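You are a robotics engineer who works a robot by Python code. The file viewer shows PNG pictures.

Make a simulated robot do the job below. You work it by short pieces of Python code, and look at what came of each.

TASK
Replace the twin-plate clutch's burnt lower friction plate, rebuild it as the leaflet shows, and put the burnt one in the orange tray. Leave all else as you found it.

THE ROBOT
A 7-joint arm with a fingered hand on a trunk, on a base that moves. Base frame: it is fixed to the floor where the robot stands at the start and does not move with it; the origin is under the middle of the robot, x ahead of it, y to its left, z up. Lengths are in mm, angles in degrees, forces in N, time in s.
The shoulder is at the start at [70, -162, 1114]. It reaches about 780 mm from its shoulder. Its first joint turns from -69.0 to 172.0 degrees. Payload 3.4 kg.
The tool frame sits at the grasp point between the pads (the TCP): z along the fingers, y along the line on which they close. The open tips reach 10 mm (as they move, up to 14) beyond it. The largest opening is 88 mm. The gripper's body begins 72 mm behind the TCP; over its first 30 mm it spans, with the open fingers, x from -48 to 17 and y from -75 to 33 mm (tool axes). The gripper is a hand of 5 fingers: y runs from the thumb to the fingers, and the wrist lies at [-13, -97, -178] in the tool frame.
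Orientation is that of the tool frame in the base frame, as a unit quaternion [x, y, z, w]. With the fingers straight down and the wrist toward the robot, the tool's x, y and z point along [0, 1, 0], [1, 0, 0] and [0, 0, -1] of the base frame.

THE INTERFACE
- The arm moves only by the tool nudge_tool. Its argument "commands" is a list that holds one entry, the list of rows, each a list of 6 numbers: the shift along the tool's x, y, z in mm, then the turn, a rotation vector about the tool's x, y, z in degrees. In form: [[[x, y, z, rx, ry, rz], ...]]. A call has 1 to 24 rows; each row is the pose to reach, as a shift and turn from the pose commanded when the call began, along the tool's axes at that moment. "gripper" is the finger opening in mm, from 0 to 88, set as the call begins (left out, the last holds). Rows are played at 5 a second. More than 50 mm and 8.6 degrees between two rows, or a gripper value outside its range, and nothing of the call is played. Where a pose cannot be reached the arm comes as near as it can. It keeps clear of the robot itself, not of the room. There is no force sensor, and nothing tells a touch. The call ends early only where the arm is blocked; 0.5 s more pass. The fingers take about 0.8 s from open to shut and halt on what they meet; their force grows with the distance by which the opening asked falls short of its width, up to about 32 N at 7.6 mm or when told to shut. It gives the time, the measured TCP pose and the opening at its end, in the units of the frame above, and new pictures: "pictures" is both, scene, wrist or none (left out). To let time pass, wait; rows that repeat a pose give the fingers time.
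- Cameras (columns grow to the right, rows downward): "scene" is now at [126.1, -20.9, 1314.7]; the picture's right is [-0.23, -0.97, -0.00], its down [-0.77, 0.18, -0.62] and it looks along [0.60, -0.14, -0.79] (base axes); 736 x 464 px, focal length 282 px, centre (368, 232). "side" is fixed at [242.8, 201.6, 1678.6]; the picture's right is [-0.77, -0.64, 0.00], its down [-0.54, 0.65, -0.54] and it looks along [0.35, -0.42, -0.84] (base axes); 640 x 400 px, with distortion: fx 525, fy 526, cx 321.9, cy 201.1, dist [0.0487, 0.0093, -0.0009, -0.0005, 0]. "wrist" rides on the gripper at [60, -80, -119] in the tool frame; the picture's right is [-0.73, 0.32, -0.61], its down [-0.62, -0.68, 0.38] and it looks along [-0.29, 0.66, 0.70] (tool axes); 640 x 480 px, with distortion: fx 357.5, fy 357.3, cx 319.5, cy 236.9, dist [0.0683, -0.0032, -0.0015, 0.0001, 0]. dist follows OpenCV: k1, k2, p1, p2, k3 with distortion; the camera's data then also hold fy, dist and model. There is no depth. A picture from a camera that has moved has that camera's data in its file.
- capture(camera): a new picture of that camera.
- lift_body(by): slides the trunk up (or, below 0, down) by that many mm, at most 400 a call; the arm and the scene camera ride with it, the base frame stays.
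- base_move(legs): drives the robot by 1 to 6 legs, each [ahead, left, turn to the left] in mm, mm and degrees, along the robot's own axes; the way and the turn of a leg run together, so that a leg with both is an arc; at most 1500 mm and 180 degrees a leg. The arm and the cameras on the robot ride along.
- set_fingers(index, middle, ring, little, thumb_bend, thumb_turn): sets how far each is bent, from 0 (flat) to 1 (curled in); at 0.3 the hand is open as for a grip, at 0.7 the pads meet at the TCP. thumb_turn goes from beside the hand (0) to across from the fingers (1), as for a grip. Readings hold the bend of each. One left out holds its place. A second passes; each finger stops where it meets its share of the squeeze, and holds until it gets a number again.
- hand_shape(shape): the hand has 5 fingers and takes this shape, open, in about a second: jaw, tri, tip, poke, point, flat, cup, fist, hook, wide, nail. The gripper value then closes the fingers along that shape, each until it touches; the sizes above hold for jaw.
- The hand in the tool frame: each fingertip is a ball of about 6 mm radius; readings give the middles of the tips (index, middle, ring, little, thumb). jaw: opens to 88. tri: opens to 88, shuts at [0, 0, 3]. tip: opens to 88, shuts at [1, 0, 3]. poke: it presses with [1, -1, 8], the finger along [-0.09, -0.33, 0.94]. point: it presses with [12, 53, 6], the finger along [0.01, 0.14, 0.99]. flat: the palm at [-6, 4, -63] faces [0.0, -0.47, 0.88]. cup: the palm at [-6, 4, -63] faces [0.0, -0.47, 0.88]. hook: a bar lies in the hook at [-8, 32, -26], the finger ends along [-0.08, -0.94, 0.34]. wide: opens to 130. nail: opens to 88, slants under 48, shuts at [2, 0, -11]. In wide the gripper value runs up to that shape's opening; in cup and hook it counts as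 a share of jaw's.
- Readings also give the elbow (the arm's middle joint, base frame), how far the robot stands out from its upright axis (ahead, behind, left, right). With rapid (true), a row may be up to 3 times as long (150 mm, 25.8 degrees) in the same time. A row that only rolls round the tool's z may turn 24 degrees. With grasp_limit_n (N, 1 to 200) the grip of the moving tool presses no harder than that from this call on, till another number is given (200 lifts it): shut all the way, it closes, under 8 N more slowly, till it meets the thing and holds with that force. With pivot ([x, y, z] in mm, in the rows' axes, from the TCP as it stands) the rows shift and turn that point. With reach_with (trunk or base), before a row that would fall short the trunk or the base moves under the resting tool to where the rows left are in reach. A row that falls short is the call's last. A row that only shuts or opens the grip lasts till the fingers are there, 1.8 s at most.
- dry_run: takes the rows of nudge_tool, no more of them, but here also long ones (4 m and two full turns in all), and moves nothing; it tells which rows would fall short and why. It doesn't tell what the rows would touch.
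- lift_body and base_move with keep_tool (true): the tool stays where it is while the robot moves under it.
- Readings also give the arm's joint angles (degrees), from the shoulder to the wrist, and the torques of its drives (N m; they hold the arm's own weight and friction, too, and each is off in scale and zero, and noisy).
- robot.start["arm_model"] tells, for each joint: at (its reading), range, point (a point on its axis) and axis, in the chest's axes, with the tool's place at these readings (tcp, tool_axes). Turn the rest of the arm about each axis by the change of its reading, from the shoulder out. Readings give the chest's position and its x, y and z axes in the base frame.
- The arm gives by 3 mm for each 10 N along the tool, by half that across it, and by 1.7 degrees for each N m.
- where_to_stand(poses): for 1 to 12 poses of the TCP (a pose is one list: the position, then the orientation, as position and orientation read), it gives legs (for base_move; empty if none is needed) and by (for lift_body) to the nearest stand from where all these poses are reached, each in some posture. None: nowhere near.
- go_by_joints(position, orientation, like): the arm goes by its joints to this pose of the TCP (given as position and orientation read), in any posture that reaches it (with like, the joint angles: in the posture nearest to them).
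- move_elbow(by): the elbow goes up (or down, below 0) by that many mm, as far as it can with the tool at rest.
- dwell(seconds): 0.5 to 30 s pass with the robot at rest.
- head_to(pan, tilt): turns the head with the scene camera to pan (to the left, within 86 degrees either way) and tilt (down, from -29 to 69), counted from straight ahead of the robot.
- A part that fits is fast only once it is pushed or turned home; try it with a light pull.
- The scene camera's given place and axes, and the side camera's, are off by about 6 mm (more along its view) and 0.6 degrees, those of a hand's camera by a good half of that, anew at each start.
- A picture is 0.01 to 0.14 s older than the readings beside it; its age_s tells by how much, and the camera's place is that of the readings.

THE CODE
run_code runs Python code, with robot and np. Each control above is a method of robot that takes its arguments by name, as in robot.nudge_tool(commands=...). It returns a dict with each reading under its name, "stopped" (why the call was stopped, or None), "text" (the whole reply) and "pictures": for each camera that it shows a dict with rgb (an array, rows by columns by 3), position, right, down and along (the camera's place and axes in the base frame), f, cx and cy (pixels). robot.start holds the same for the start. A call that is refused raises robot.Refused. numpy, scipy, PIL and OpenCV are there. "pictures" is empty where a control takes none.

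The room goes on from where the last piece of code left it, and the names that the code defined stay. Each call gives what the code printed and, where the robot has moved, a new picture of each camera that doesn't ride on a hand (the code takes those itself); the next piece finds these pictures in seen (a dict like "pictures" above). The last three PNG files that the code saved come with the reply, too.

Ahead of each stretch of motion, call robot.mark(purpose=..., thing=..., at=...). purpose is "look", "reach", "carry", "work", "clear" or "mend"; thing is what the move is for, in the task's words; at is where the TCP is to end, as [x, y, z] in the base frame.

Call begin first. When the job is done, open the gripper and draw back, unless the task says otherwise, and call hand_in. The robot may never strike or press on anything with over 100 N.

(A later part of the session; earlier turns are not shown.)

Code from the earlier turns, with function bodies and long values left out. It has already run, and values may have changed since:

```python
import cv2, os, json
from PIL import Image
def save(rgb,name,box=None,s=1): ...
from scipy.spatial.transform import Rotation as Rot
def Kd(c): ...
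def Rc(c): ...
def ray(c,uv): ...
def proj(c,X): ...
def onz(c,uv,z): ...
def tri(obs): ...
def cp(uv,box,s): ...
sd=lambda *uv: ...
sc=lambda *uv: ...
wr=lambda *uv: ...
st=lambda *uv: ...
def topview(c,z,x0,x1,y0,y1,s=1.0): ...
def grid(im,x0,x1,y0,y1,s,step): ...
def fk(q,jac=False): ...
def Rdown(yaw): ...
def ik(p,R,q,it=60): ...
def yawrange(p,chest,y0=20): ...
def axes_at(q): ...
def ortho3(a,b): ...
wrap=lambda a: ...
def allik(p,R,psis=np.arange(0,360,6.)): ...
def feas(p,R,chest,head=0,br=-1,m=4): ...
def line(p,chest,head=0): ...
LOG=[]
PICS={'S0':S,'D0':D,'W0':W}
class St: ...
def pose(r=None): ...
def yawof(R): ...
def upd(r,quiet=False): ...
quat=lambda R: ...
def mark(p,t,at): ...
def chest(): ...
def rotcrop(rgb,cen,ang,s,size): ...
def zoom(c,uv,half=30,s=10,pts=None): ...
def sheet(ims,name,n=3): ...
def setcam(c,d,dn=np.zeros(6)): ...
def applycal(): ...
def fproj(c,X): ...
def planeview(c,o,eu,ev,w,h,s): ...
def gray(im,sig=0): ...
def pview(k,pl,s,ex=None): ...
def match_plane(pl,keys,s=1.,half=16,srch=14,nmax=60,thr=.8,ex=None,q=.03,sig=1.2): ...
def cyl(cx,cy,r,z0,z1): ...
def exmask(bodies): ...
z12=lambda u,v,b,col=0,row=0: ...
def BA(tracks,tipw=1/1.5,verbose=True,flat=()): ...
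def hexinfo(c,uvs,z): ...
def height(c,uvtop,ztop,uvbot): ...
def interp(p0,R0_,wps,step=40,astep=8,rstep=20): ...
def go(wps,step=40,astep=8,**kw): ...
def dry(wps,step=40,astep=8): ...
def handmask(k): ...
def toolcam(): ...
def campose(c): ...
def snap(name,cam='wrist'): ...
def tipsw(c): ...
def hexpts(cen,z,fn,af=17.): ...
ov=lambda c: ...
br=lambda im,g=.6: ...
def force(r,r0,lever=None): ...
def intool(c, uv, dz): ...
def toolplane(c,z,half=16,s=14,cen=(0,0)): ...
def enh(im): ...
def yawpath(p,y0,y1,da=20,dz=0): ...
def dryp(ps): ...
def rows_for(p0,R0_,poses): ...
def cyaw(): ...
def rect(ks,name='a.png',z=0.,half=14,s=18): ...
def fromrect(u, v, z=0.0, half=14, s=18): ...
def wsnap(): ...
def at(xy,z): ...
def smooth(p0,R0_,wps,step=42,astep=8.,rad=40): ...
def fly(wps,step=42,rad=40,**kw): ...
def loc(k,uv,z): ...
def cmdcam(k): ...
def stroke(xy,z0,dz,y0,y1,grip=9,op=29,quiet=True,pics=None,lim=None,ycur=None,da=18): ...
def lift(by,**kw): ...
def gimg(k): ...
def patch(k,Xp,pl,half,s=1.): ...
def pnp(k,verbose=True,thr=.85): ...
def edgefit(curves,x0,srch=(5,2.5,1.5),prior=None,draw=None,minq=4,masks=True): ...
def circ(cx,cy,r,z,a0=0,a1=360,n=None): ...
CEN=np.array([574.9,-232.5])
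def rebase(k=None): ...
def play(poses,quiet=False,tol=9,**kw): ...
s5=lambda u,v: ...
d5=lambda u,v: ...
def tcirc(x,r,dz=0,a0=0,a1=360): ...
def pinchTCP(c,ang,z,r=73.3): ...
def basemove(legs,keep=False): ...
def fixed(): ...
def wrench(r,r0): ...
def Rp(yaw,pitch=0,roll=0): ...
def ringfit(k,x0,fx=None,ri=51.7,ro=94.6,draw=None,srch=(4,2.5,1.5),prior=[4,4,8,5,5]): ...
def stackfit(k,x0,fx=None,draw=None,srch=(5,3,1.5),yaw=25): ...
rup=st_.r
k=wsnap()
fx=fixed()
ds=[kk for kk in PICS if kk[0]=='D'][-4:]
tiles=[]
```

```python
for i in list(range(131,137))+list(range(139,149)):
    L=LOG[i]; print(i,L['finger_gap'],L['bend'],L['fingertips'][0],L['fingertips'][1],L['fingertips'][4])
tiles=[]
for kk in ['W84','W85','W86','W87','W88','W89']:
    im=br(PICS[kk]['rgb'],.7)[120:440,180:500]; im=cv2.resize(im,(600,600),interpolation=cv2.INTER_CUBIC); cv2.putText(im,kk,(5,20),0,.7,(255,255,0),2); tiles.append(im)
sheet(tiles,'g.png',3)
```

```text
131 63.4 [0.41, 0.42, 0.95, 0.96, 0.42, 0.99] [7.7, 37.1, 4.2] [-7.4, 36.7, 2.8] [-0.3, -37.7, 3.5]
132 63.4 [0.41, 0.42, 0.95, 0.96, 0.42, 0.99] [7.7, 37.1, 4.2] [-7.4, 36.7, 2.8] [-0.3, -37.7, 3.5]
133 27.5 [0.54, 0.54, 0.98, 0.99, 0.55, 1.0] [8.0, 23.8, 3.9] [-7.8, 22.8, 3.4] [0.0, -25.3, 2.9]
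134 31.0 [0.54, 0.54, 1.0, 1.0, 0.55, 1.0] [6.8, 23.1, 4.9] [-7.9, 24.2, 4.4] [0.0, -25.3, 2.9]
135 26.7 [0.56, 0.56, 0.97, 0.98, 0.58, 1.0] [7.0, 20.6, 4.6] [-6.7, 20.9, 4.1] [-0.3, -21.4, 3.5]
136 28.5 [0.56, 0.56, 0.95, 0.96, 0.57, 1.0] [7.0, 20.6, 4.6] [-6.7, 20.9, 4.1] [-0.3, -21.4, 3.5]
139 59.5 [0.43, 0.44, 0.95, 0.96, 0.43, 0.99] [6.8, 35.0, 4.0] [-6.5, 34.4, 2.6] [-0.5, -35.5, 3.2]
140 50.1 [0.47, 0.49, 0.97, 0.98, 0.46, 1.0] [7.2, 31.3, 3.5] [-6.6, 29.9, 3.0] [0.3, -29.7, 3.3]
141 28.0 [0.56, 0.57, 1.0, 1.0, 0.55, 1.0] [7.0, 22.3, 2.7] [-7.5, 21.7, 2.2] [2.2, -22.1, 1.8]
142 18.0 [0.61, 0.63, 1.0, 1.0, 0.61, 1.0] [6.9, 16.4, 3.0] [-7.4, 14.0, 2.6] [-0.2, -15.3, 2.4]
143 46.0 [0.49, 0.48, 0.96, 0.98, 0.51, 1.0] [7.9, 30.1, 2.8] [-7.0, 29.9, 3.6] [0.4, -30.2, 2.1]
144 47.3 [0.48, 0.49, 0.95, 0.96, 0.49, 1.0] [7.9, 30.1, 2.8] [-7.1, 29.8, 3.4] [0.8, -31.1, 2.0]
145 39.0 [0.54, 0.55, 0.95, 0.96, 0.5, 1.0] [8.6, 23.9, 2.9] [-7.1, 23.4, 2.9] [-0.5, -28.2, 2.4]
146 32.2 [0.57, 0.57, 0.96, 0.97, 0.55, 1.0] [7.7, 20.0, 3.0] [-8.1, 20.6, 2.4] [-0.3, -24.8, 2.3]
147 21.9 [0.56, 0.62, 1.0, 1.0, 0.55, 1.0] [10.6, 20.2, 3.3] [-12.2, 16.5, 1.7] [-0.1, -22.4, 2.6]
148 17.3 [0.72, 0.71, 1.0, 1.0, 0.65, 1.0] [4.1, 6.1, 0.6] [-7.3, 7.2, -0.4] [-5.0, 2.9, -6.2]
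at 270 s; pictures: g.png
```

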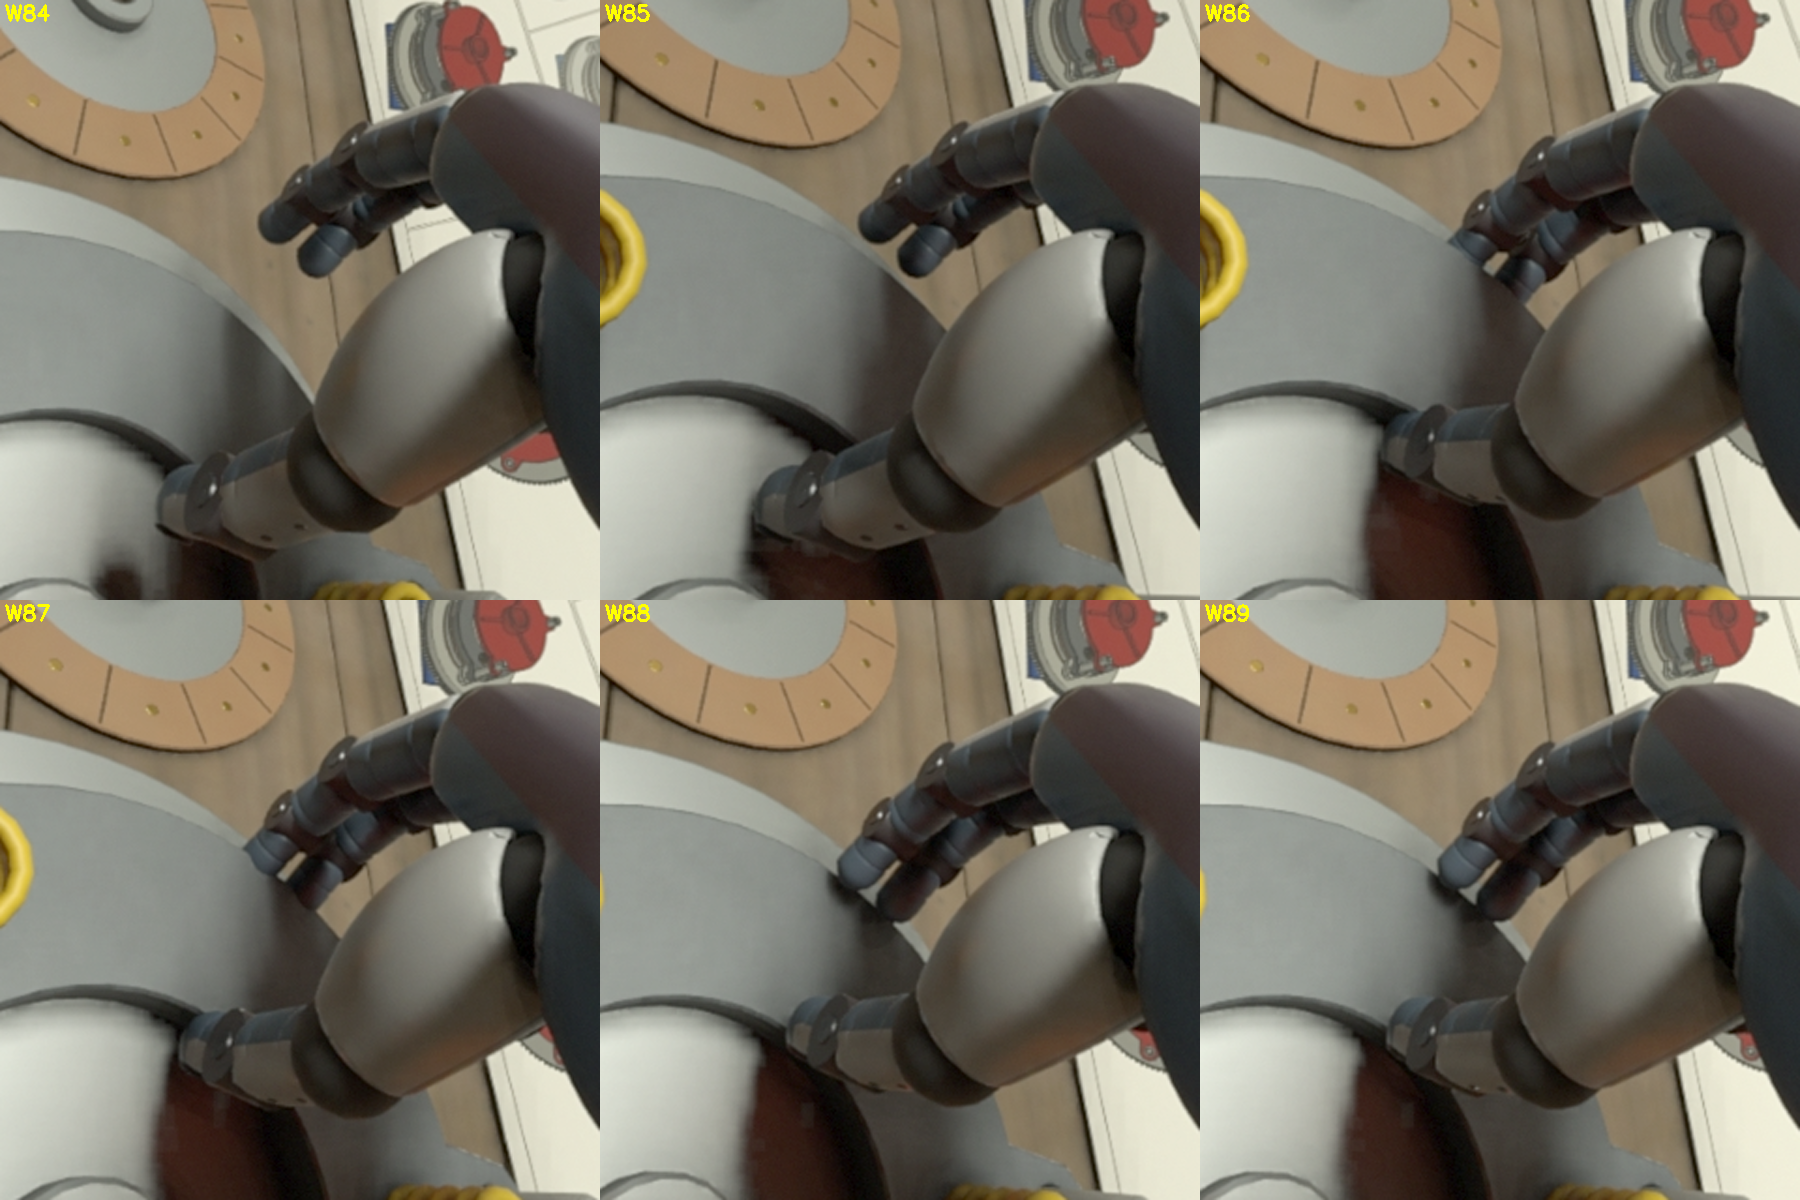

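```python
for kk in ['W84','W85','W86','W87','W88','W89']: pnp(kk)
sheet([br(PICS[kk]['rgb'],.7) for kk in ['W85','W86','W87','W88']],'g.png',2)
```

```text
W84 n 59 med 0.28 sg [0.31 0.26 0.2 ] tcp [ 615.62 -172.62  953.23] -cmd [-1.32 -0.16 -1.77] rot [ 0.08 -0.4  -0.03]
W85 n 44 med 0.29 sg [0.33 0.29 0.26] tcp [ 617.31 -172.09  922.89] -cmd [ 0.27  0.17 -0.41] rot [ 0.23  0.08 -0.1 ]
W86 n 44 med 0.26 sg [0.34 0.29 0.26] tcp [ 617.21 -172.04  922.74] -cmd [ 0.16  0.22 -0.56] rot [ 0.24  0.08 -0.02]
W87 n 46 med 0.24 sg [0.33 0.27 0.24] tcp [ 617.67 -172.95  928.23] -cmd [ 0.63 -0.69 -4.07] rot [ 0.14  0.24 -0.03]
W88 n 48 med 0.26 sg [0.33 0.27 0.23] tcp [ 617.88 -172.91  938.32] -cmd [ 0.26 -1.47  1.02] rot [ 0.07  0.06 -0.04]
W89 n 48 med 0.28 sg [0.33 0.27 0.23] tcp [ 617.54 -172.85  938.16] -cmd [-0.07 -1.41  0.86] rot [ 0.08  0.1  -0.04]
at 270 s; pictures: g.png
```

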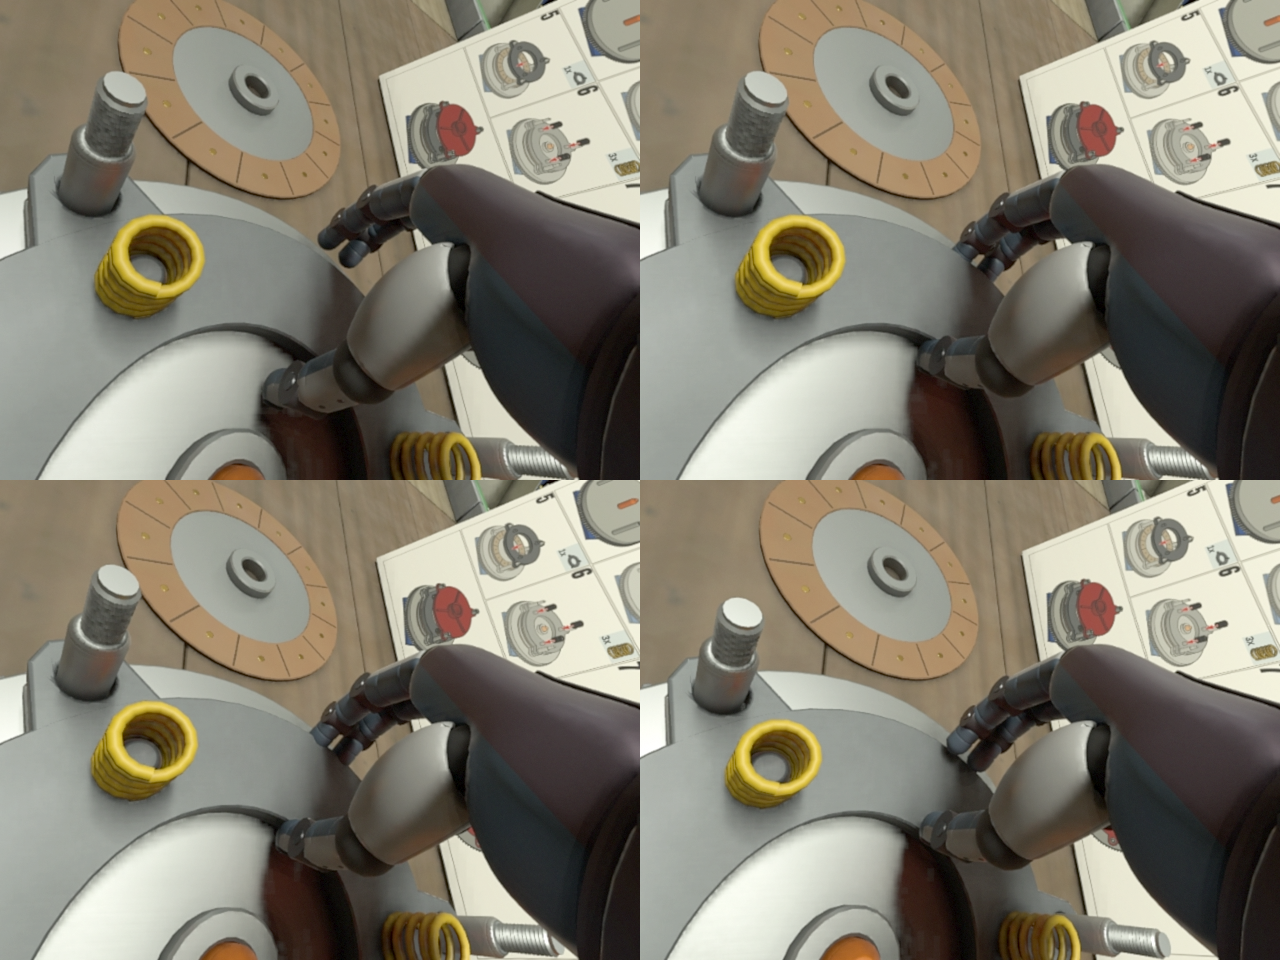

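```python
def crop(kk,box,s=5,g=.7):
    im=np.array(Image.fromarray(PICS[kk]['rgb']).crop(box).resize(((box[2]-box[0])*s,(box[3]-box[1])*s),Image.BICUBIC)); im=br(im,g).copy()
    for u in range((box[0]//10+1)*10,box[2],10):
        x=int((u-box[0]+.5)*s); cv2.line(im,(x,0),(x,8),(255,255,0),1)
        if u%20==0: cv2.putText(im,str(u),(x-12,22),0,.4,(255,255,0),1)
    for v in range((box[1]//10+1)*10,box[3],10):
        y=int((v-box[1]+.5)*s); cv2.line(im,(0,y),(8,y),(255,255,0),1)
        if v%20==0: cv2.putText(im,str(v),(10,y+4),0,.4,(255,255,0),1)
    cv2.putText(im,kk,(im.shape[1]-70,im.shape[0]-10),0,.6,(0,255,255),2)
    return im
sheet([crop('W104',(35,85,185,235)),crop('W86',(15,130,165,280)),crop('W87',(15,140,165,290)),crop('W88',(15,150,165,300))],'g.png',2)
```

```text
at 270 s; pictures: g.png
```

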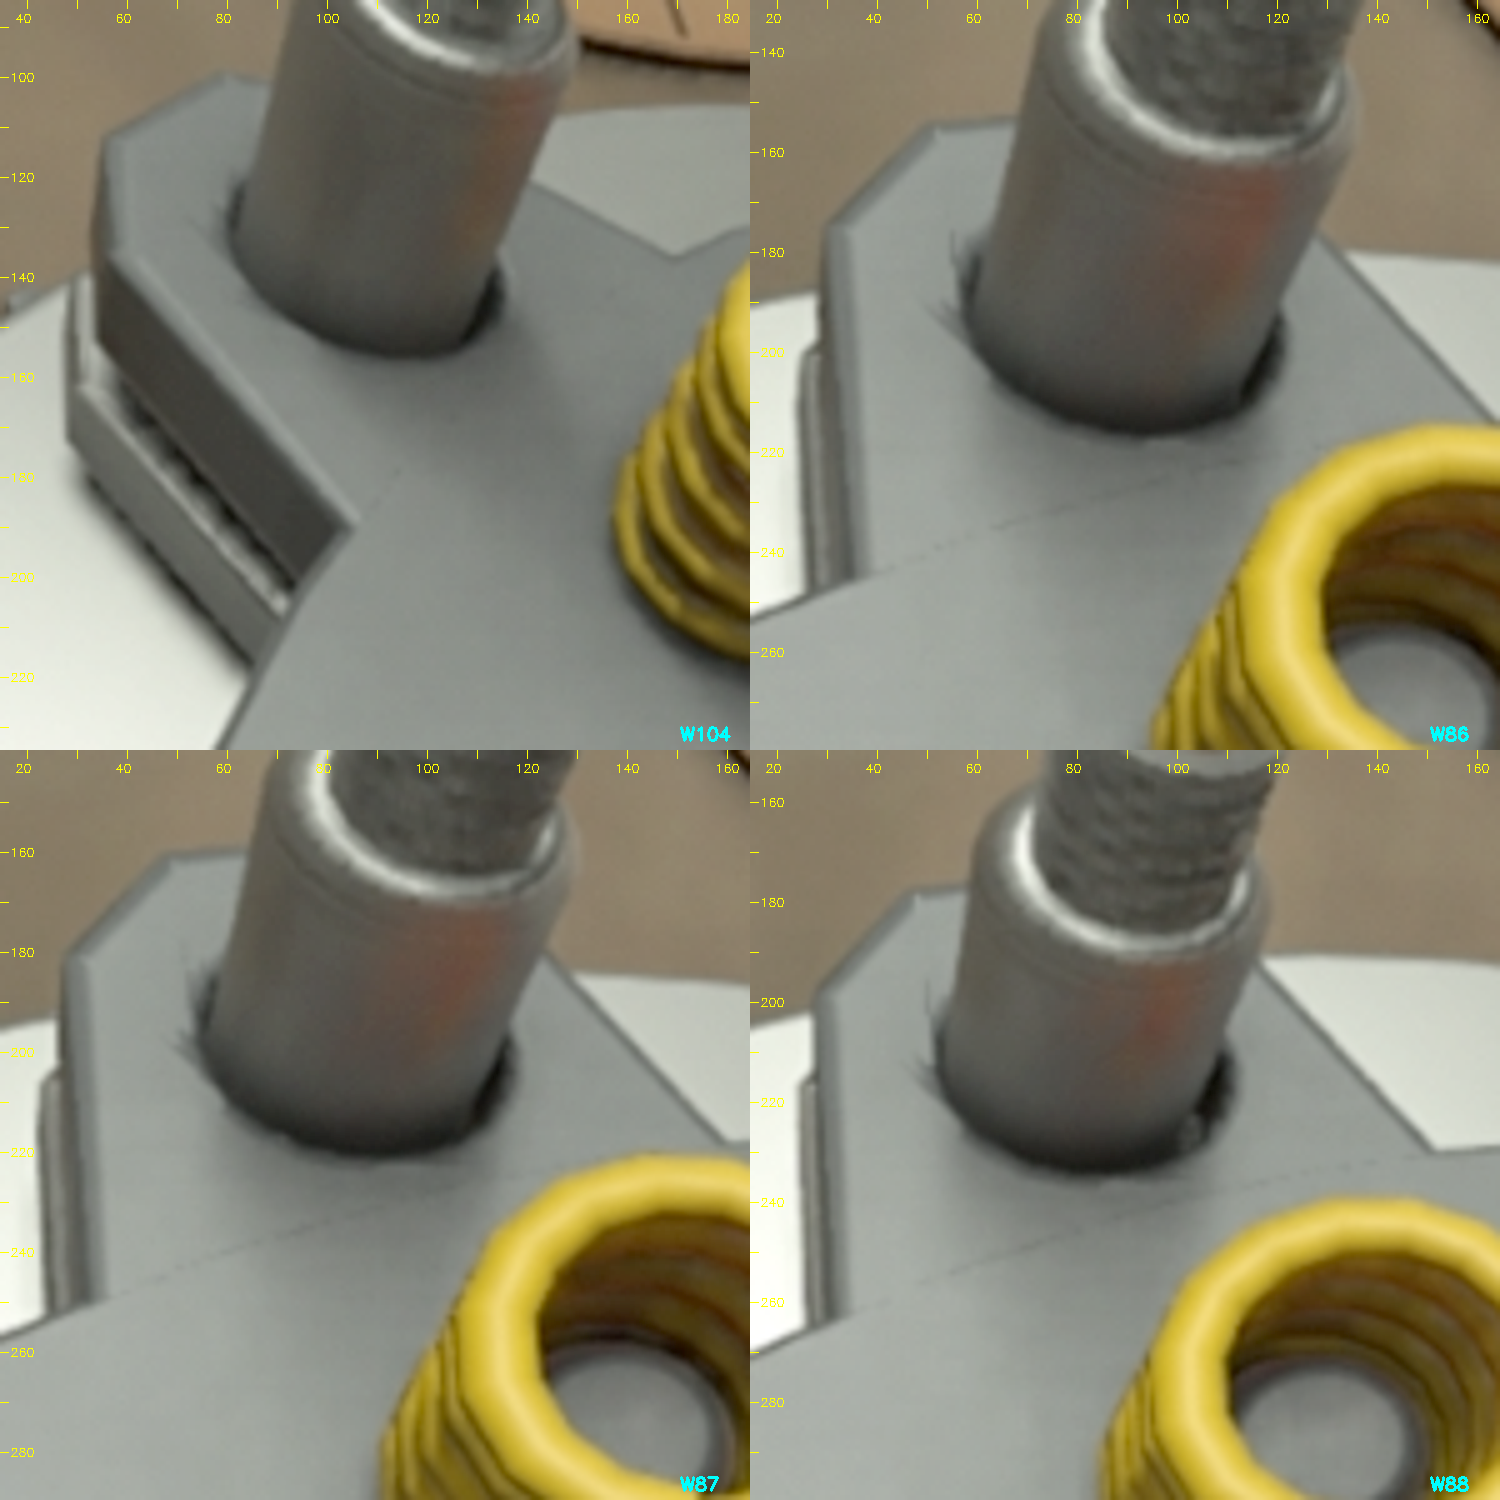

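```python
Pc=PICS
pts={'c1':{'W104':(58.5,136),'W86':(33.5,175),'W88':(31,199),'W87':(31,181)},
'c2':{'W104':(58,113),'W86':(52,155.5),'W88':(48,179),'W87':(48.5,162)},
'n1':{'W104':(105.5,189.5),'W86':(38,243.5),'W88':(34,262.5),'W87':(35.5,249)},
'n2':{'W104':(169.5,136.5),'W88':(151.5,230)}}
def zfor(kk,uv,xy):
    c=PICS[kk]; v=ray(c,np.array(uv,float)); p=c['position']; t=((np.array(xy)-p[:2])@v[:2])/(v[:2]@v[:2]); X=p+t*v; return X
for n,d in pts.items():
    X,e=tri([(Pc[kk],np.array(uv,float)) for kk,uv in d.items() if kk!='W87']); print(n,X,e,'r',np.linalg.norm(X[:2]-CEN[:2]))
    for kk,uv in d.items(): print('   ',kk,zfor(kk,uv,X[:2]))
X=tri([(Pc[kk],np.array(uv,float)) for kk,uv in pts['c1'].items() if kk!='W87'])[0]
o=X[:2]+np.array([-.7,.0])
for nm,uv in [('top',(58.5,136)),('bottom PR',(54.5,153)),('top IR',(51.5,161.5)),('bottom IR',(48.5,172))]:
    print(nm,zfor('W104',uv,X[:2]),zfor('W104',uv,o))
print(PICS['W104']['position'],PICS['W86']['position'])
```

```text
c1 [ 517.22 -134.25  923.57] [array([0.6, 0.3]), array([0.4, 1.2]), array([-0.8, -1.5])] r 113.92630804989065
    W104 [ 517.07 -134.16  923.67]
    W86 [ 517.1  -134.26  924.23]
    W88 [ 517.43 -134.24  922.43]
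    W87 [ 517.17 -134.26  924.53]
c2 [ 520.69 -126.55  924.35] [array([0.5, 0.5]), array([0.5, 0.6]), array([-0.8, -1. ])] r 119.01558271787101
    W104 [ 520.56 -126.47  924.52]
    W86 [ 520.54 -126.54  924.62]
    W88 [ 520.9  -126.54  923.68]
    W87 [ 520.49 -126.54  924.77]
n1 [ 520.33 -156.02  924.47] [array([0.4, 0.1]), array([0.3, 1.4]), array([-0.7, -1.4])] r 93.95428861989295
    W104 [ 520.25 -155.94  924.44]
    W86 [ 520.21 -156.01  925.43]
    W88 [ 520.51 -156.01  922.97]
    W87 [ 520.43 -156.02  924.55]
n2 [ 552.77 -140.83  924.17] [array([0.5, 0.7]), array([-0.1, -0.7])] r 94.30375920328011
    W104 [ 552.6  -140.63  924.38]
    W88 [ 552.94 -140.92  923.66]
top [ 517.07 -134.16  923.67] [ 516.88 -134.48  924.2 ]
bottom PR [ 516.86 -134.03  913.14] [ 516.66 -134.34  913.71]
top IR [ 516.51 -133.82  907.25] [ 516.32 -134.13  907.83]
bottom IR [ 516.24 -133.66  899.56] [ 516.05 -133.97  900.17]
[ 470.52 -208.94 1048.74] [ 518.15 -203.44 1043.74]
at 270 s; pictures: none, as the robot has not moved
```

```python
keys=['W78','W79','W82','W83','W85','W86','W87','W88','W89','W91','W93','W94','W96','W97','W98','W99','W100','W104']
tiles=[];t2=[]
for kk in keys:
    pnp(kk,False)
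    im=br(topview(PICS[kk],924.3,505,565,-175,-115,5),.7).copy(); cv2.putText(im,kk,(3,14),0,.5,(255,255,0),1)
    for X in [(517.1,-134.25),(520.6,-126.5),(520.3,-156),(552.7,-140.8)]:
        cv2.circle(im,(int((-115-X[1])*5),int((565-X[0])*5)),2,(0,255,0),-1)
    tiles.append(im)
    sc=CEN[:2]+72*np.array([np.cos(np.radians(115.2)),np.sin(np.radians(115.2))])
    im=br(topview(PICS[kk],953,sc[0]-20,sc[0]+20,sc[1]-20,sc[1]+20,7),.7).copy(); cv2.putText(im,kk,(3,14),0,.5,(255,0,0),1); t2.append(im)
sheet(tiles,'g.png',6); sheet(t2,'f.png',6)
```

```text
at 270 s; pictures: g.png, f.png
```

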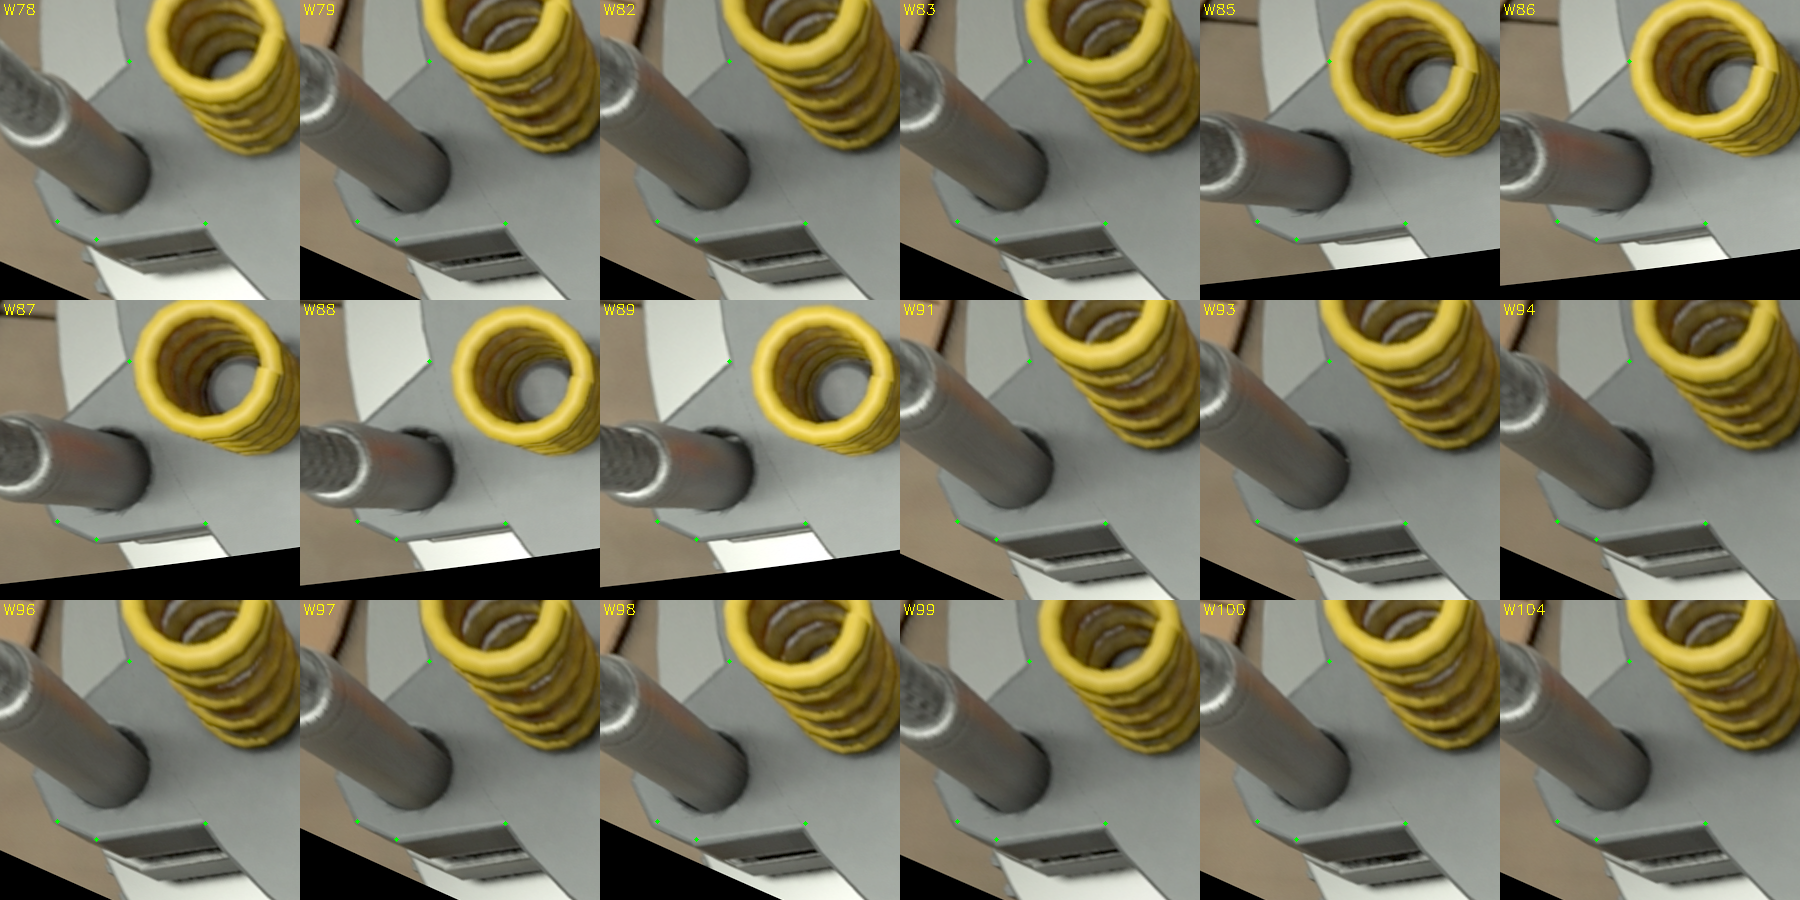

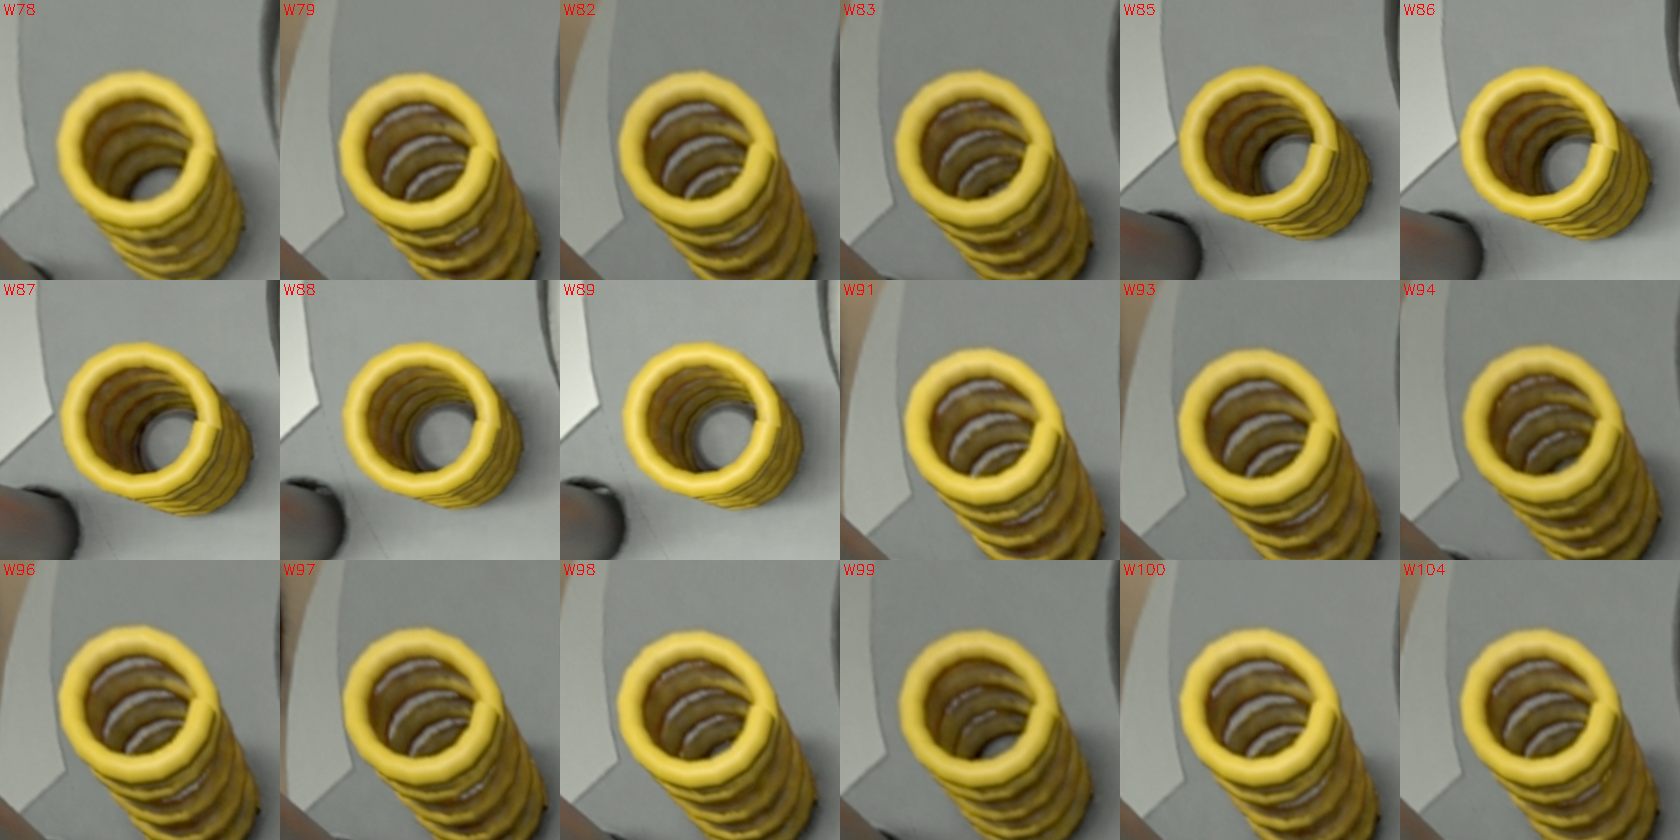

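```python
r=upd(robot.dwell(seconds=2)); k=wsnap(); pnp(k); print(wrench(r,rup), r['fingertips'], r['bend'])
for i in range(113,122): L=LOG[i]; print(i,L['time'],L['finger_gap'],L['bend'],L['fingertips'][0],L['fingertips'][1],L['fingertips'][4])
print([(kk,np.round(PICS[kk]['cmd'][0],0).tolist()) for kk in PICS if kk[0]=='W' and 68<int(kk[1:])<78])
```

```text
t=272.3 p [ 571.  -230.9  928.6] yaw 24.9 z-ax [-0.45  0.15] gap 76.9 q [102.7, 53.7, -112.8, 127.3, 55.7, -53.6, 62.0]  
W105 n 33 med 0.15 sg [0.44 0.4  0.29] tcp [ 571.5  -231.28  928.07] -cmd [-3.3   1.12 -3.93] rot [ 0.13  0.47 -0.06]
(array([ 2.87, -1.84,  7.59, -0.06, -0.11, -0.  ]), array([0.93, 0.86, 0.69, 0.17, 0.22, 0.12])) [[4.2, 49.0, 0.9], [-5.6, 47.8, 3.3], [-21.5, -6.3, -46.8], [-30.5, -6.6, -51.9], [-6.3, -41.9, 3.4]] [0.32, 0.31, 0.95, 0.96, 0.32, 1.0]
113 219.8 75.4 [0.36, 0.36, 0.95, 0.96, 0.37, 0.98] [8.5, 44.0, 3.1] [-6.0, 43.8, 2.8] [0.1, -44.5, 1.8]
114 221.7 75.4 [0.36, 0.35, 0.95, 0.96, 0.37, 0.98] [8.5, 44.0, 3.1] [-6.0, 43.8, 2.8] [0.1, -44.5, 1.8]
115 222.6 75.3 [0.36, 0.35, 0.95, 0.96, 0.37, 0.98] [8.5, 44.0, 3.1] [-7.9, 43.5, 3.1] [0.1, -44.5, 1.8]
116 223.7 44.8 [0.48, 0.49, 0.97, 0.98, 0.51, 1.0] [7.8, 29.8, 4.2] [-8.3, 27.9, 3.2] [-0.9, -28.5, 4.0]
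117 224.7 46.8 [0.48, 0.49, 1.0, 1.0, 0.48, 1.0] [7.6, 30.3, 3.0] [-7.3, 28.7, 3.3] [0.0, -31.0, 3.4]
118 226.1 46.6 [0.48, 0.49, 1.0, 1.0, 0.49, 0.99] [7.6, 30.3, 3.0] [-7.3, 29.0, 2.7] [1.0, -30.6, 2.7]
119 230.0 46.2 [0.48, 0.49, 1.0, 1.0, 0.49, 1.0] [7.7, 29.7, 3.6] [-7.5, 29.3, 2.7] [0.4, -31.2, 2.6]
120 230.9 46.2 [0.48, 0.49, 1.0, 1.0, 0.49, 1.0] [6.6, 29.1, 2.9] [-7.5, 29.3, 2.7] [-0.5, -31.5, 2.0]
121 232.3 75.5 [0.36, 0.36, 0.96, 0.97, 0.36, 0.98] [8.3, 43.3, 3.7] [-7.1, 42.8, 3.1] [-0.1, -44.3, 2.8]
[('W69', [575.0, -233.0, 1110.0]), ('W70', [575.0, -233.0, 1005.0]), ('W71', [575.0, -232.0, 971.0]), ('W72', [575.0, -232.0, 971.0]), ('W73', [575.0, -232.0, 979.0]), ('W74', [575.0, -232.0, 1037.0]), ('W75', [485.0, -505.0, 881.0]), ('W76', [485.0, -505.0, 864.0]), ('W77', [485.0, -505.0, 868.0])]
at 272 s; pictures: scene, side
```

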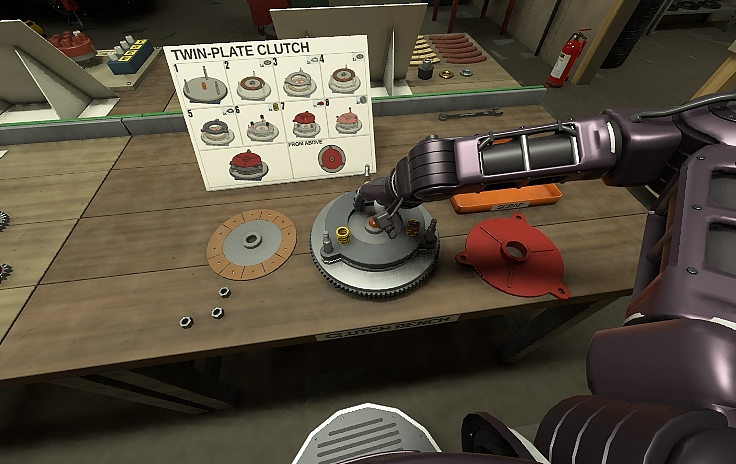

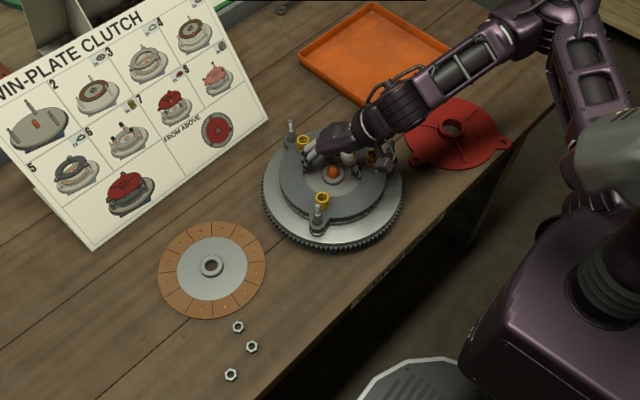

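```python
tiles=[]
for kk in ['W71','W72','W73','W74','W75','W76']:
    im=br(PICS[kk]['rgb'],.7)[160:440,200:480]; im=cv2.resize(im,(600,600),interpolation=cv2.INTER_CUBIC); cv2.putText(im,kk,(5,20),0,.7,(255,255,0),2); tiles.append(im)
sheet(tiles,'g.png',3)
print(robot.start.keys())
print(robot.start['text'][:3000])
```

```text
dict_keys(['stopped', 'text', 'time', 'position', 'orientation', 'finger_gap', 'shape', 'bend', 'fingertips', 'joint angles', 'joint torques', 'elbow', 'trunk travel left (down, up)', 'robot x, y, heading', 'stands out', 'chest position', 'chest axes', 'head pan, tilt', 'pictures', 'arm_model'])
time: 0.0
position: [325.6, -440.0, 1123.5]
orientation: [0.707, 0.707, 0.001, -0.001]
finger_gap: 87.6
shape: jaw
bend: [0.3, 0.3, 0.3, 0.3, 0.3, 0.97]
fingertips: [[5.1, 49.2, 1.7], [-8.6, 50.0, 2.7], [-23.3, 50.0, 0.1], [-36.9, 48.4, -15.9], [-0.2, -49.8, 1.6]]
joint angles: [22.8, 146.9, -39.1, 108.8, -23.2, 40.7, 150.1]
joint torques: [0.71, 6.71, 0.18, -3.27, 0.23, -0.44, -0.02]
elbow: [-4.0, -344.6, 1351.1]
trunk travel left (down, up): [-600.0, 340.0]
robot x, y, heading: [-2.9, -0.6, 0.0]
stands out: [390.0, 261.0, 261.0, 503.0]
chest position: [-0.2, -2.9, 1112.5]
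chest axes: [[1.0, 0.0, 0.0004], [0.0, 1.0, 0.0022], [-0.0004, -0.0022, 1.0]]
head pan, tilt: [-13.2, 52.0]
at 272 s; pictures: g.png
```

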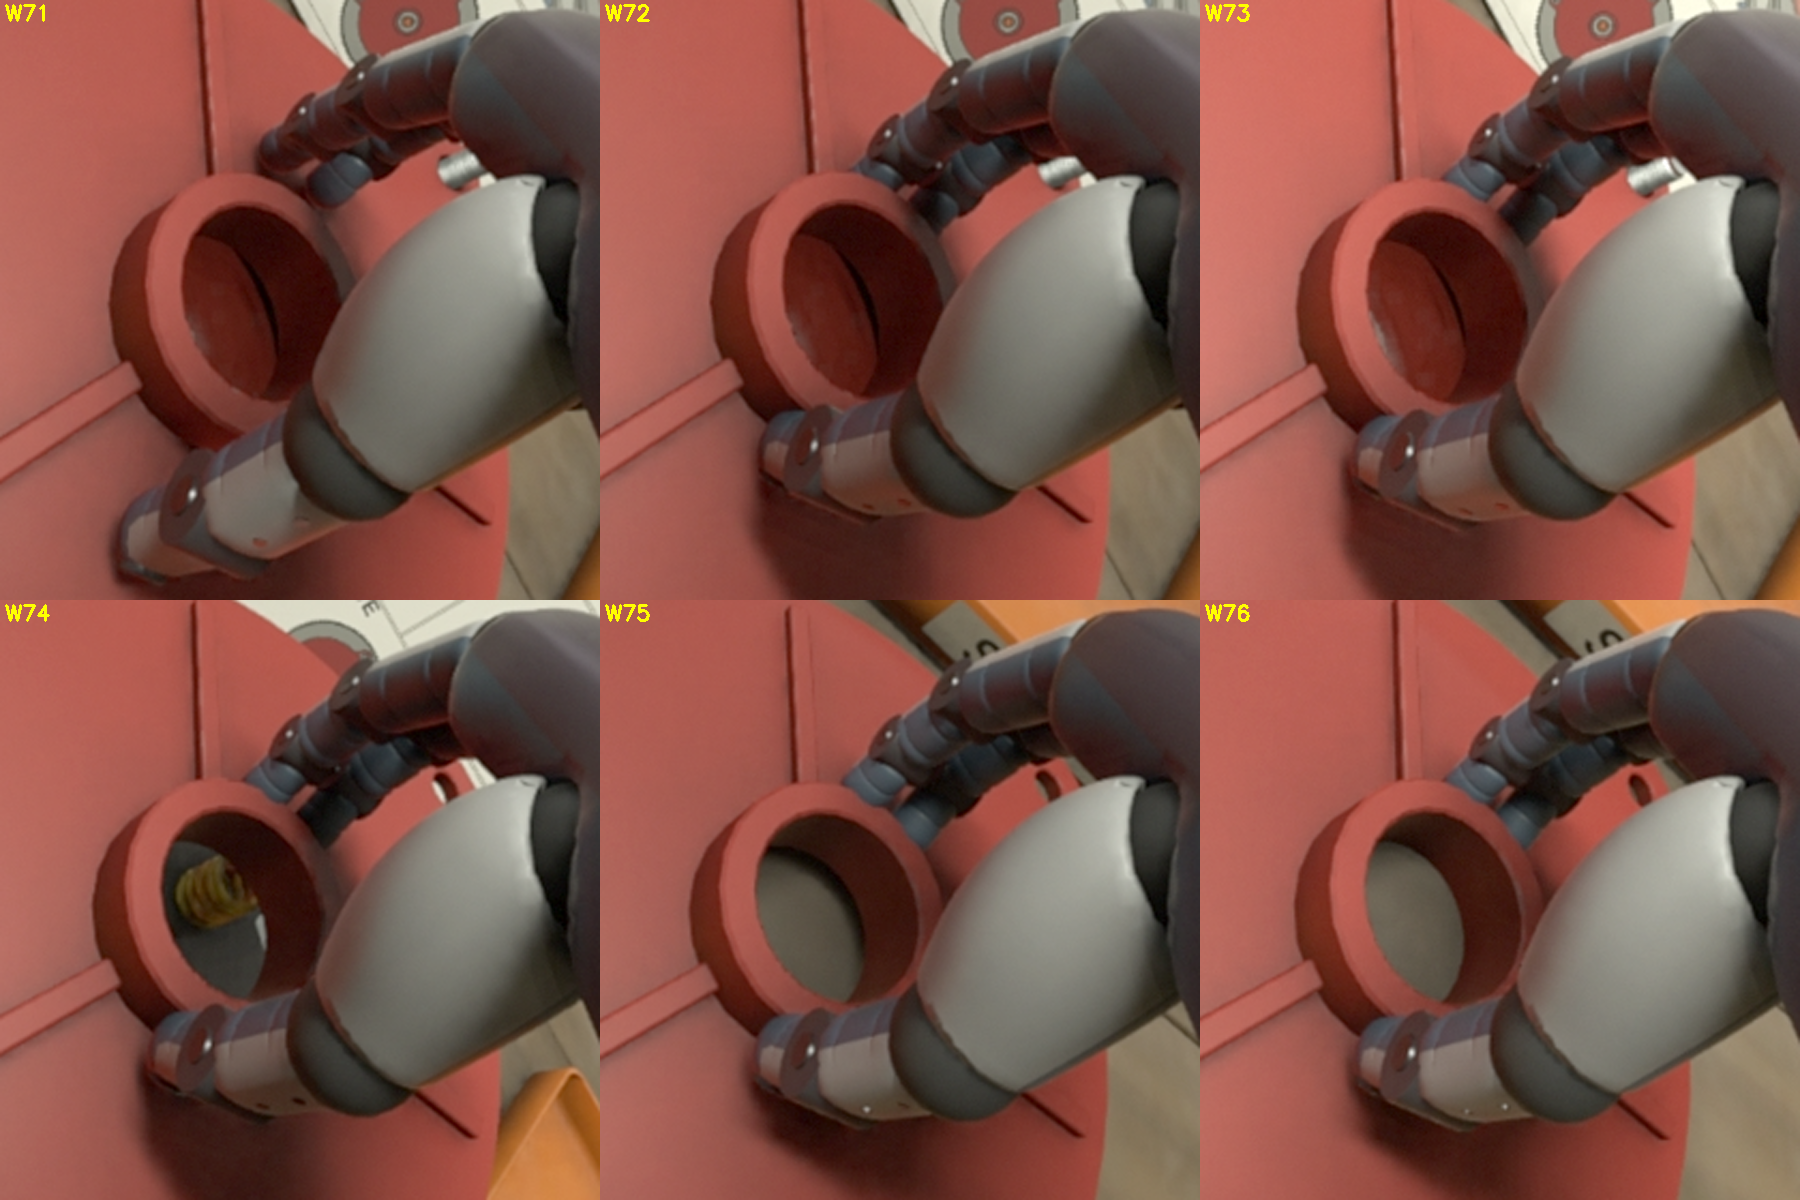

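```python
import linecache
ks=[k_ for k_ in linecache.cache if not k_.startswith('/')]
sheet([crop('W85',(250,170,410,410),4),crop('W86',(250,170,410,410),4),crop('W104',(250,170,410,410),4)],'g.png',3)
sheet([crop('W99',(250,170,410,410),4),crop('W72',(250,170,410,410),4),crop('W73',(250,170,410,410),4)],'f.png',3)
```

```text
at 272 s; pictures: g.png, f.png
```

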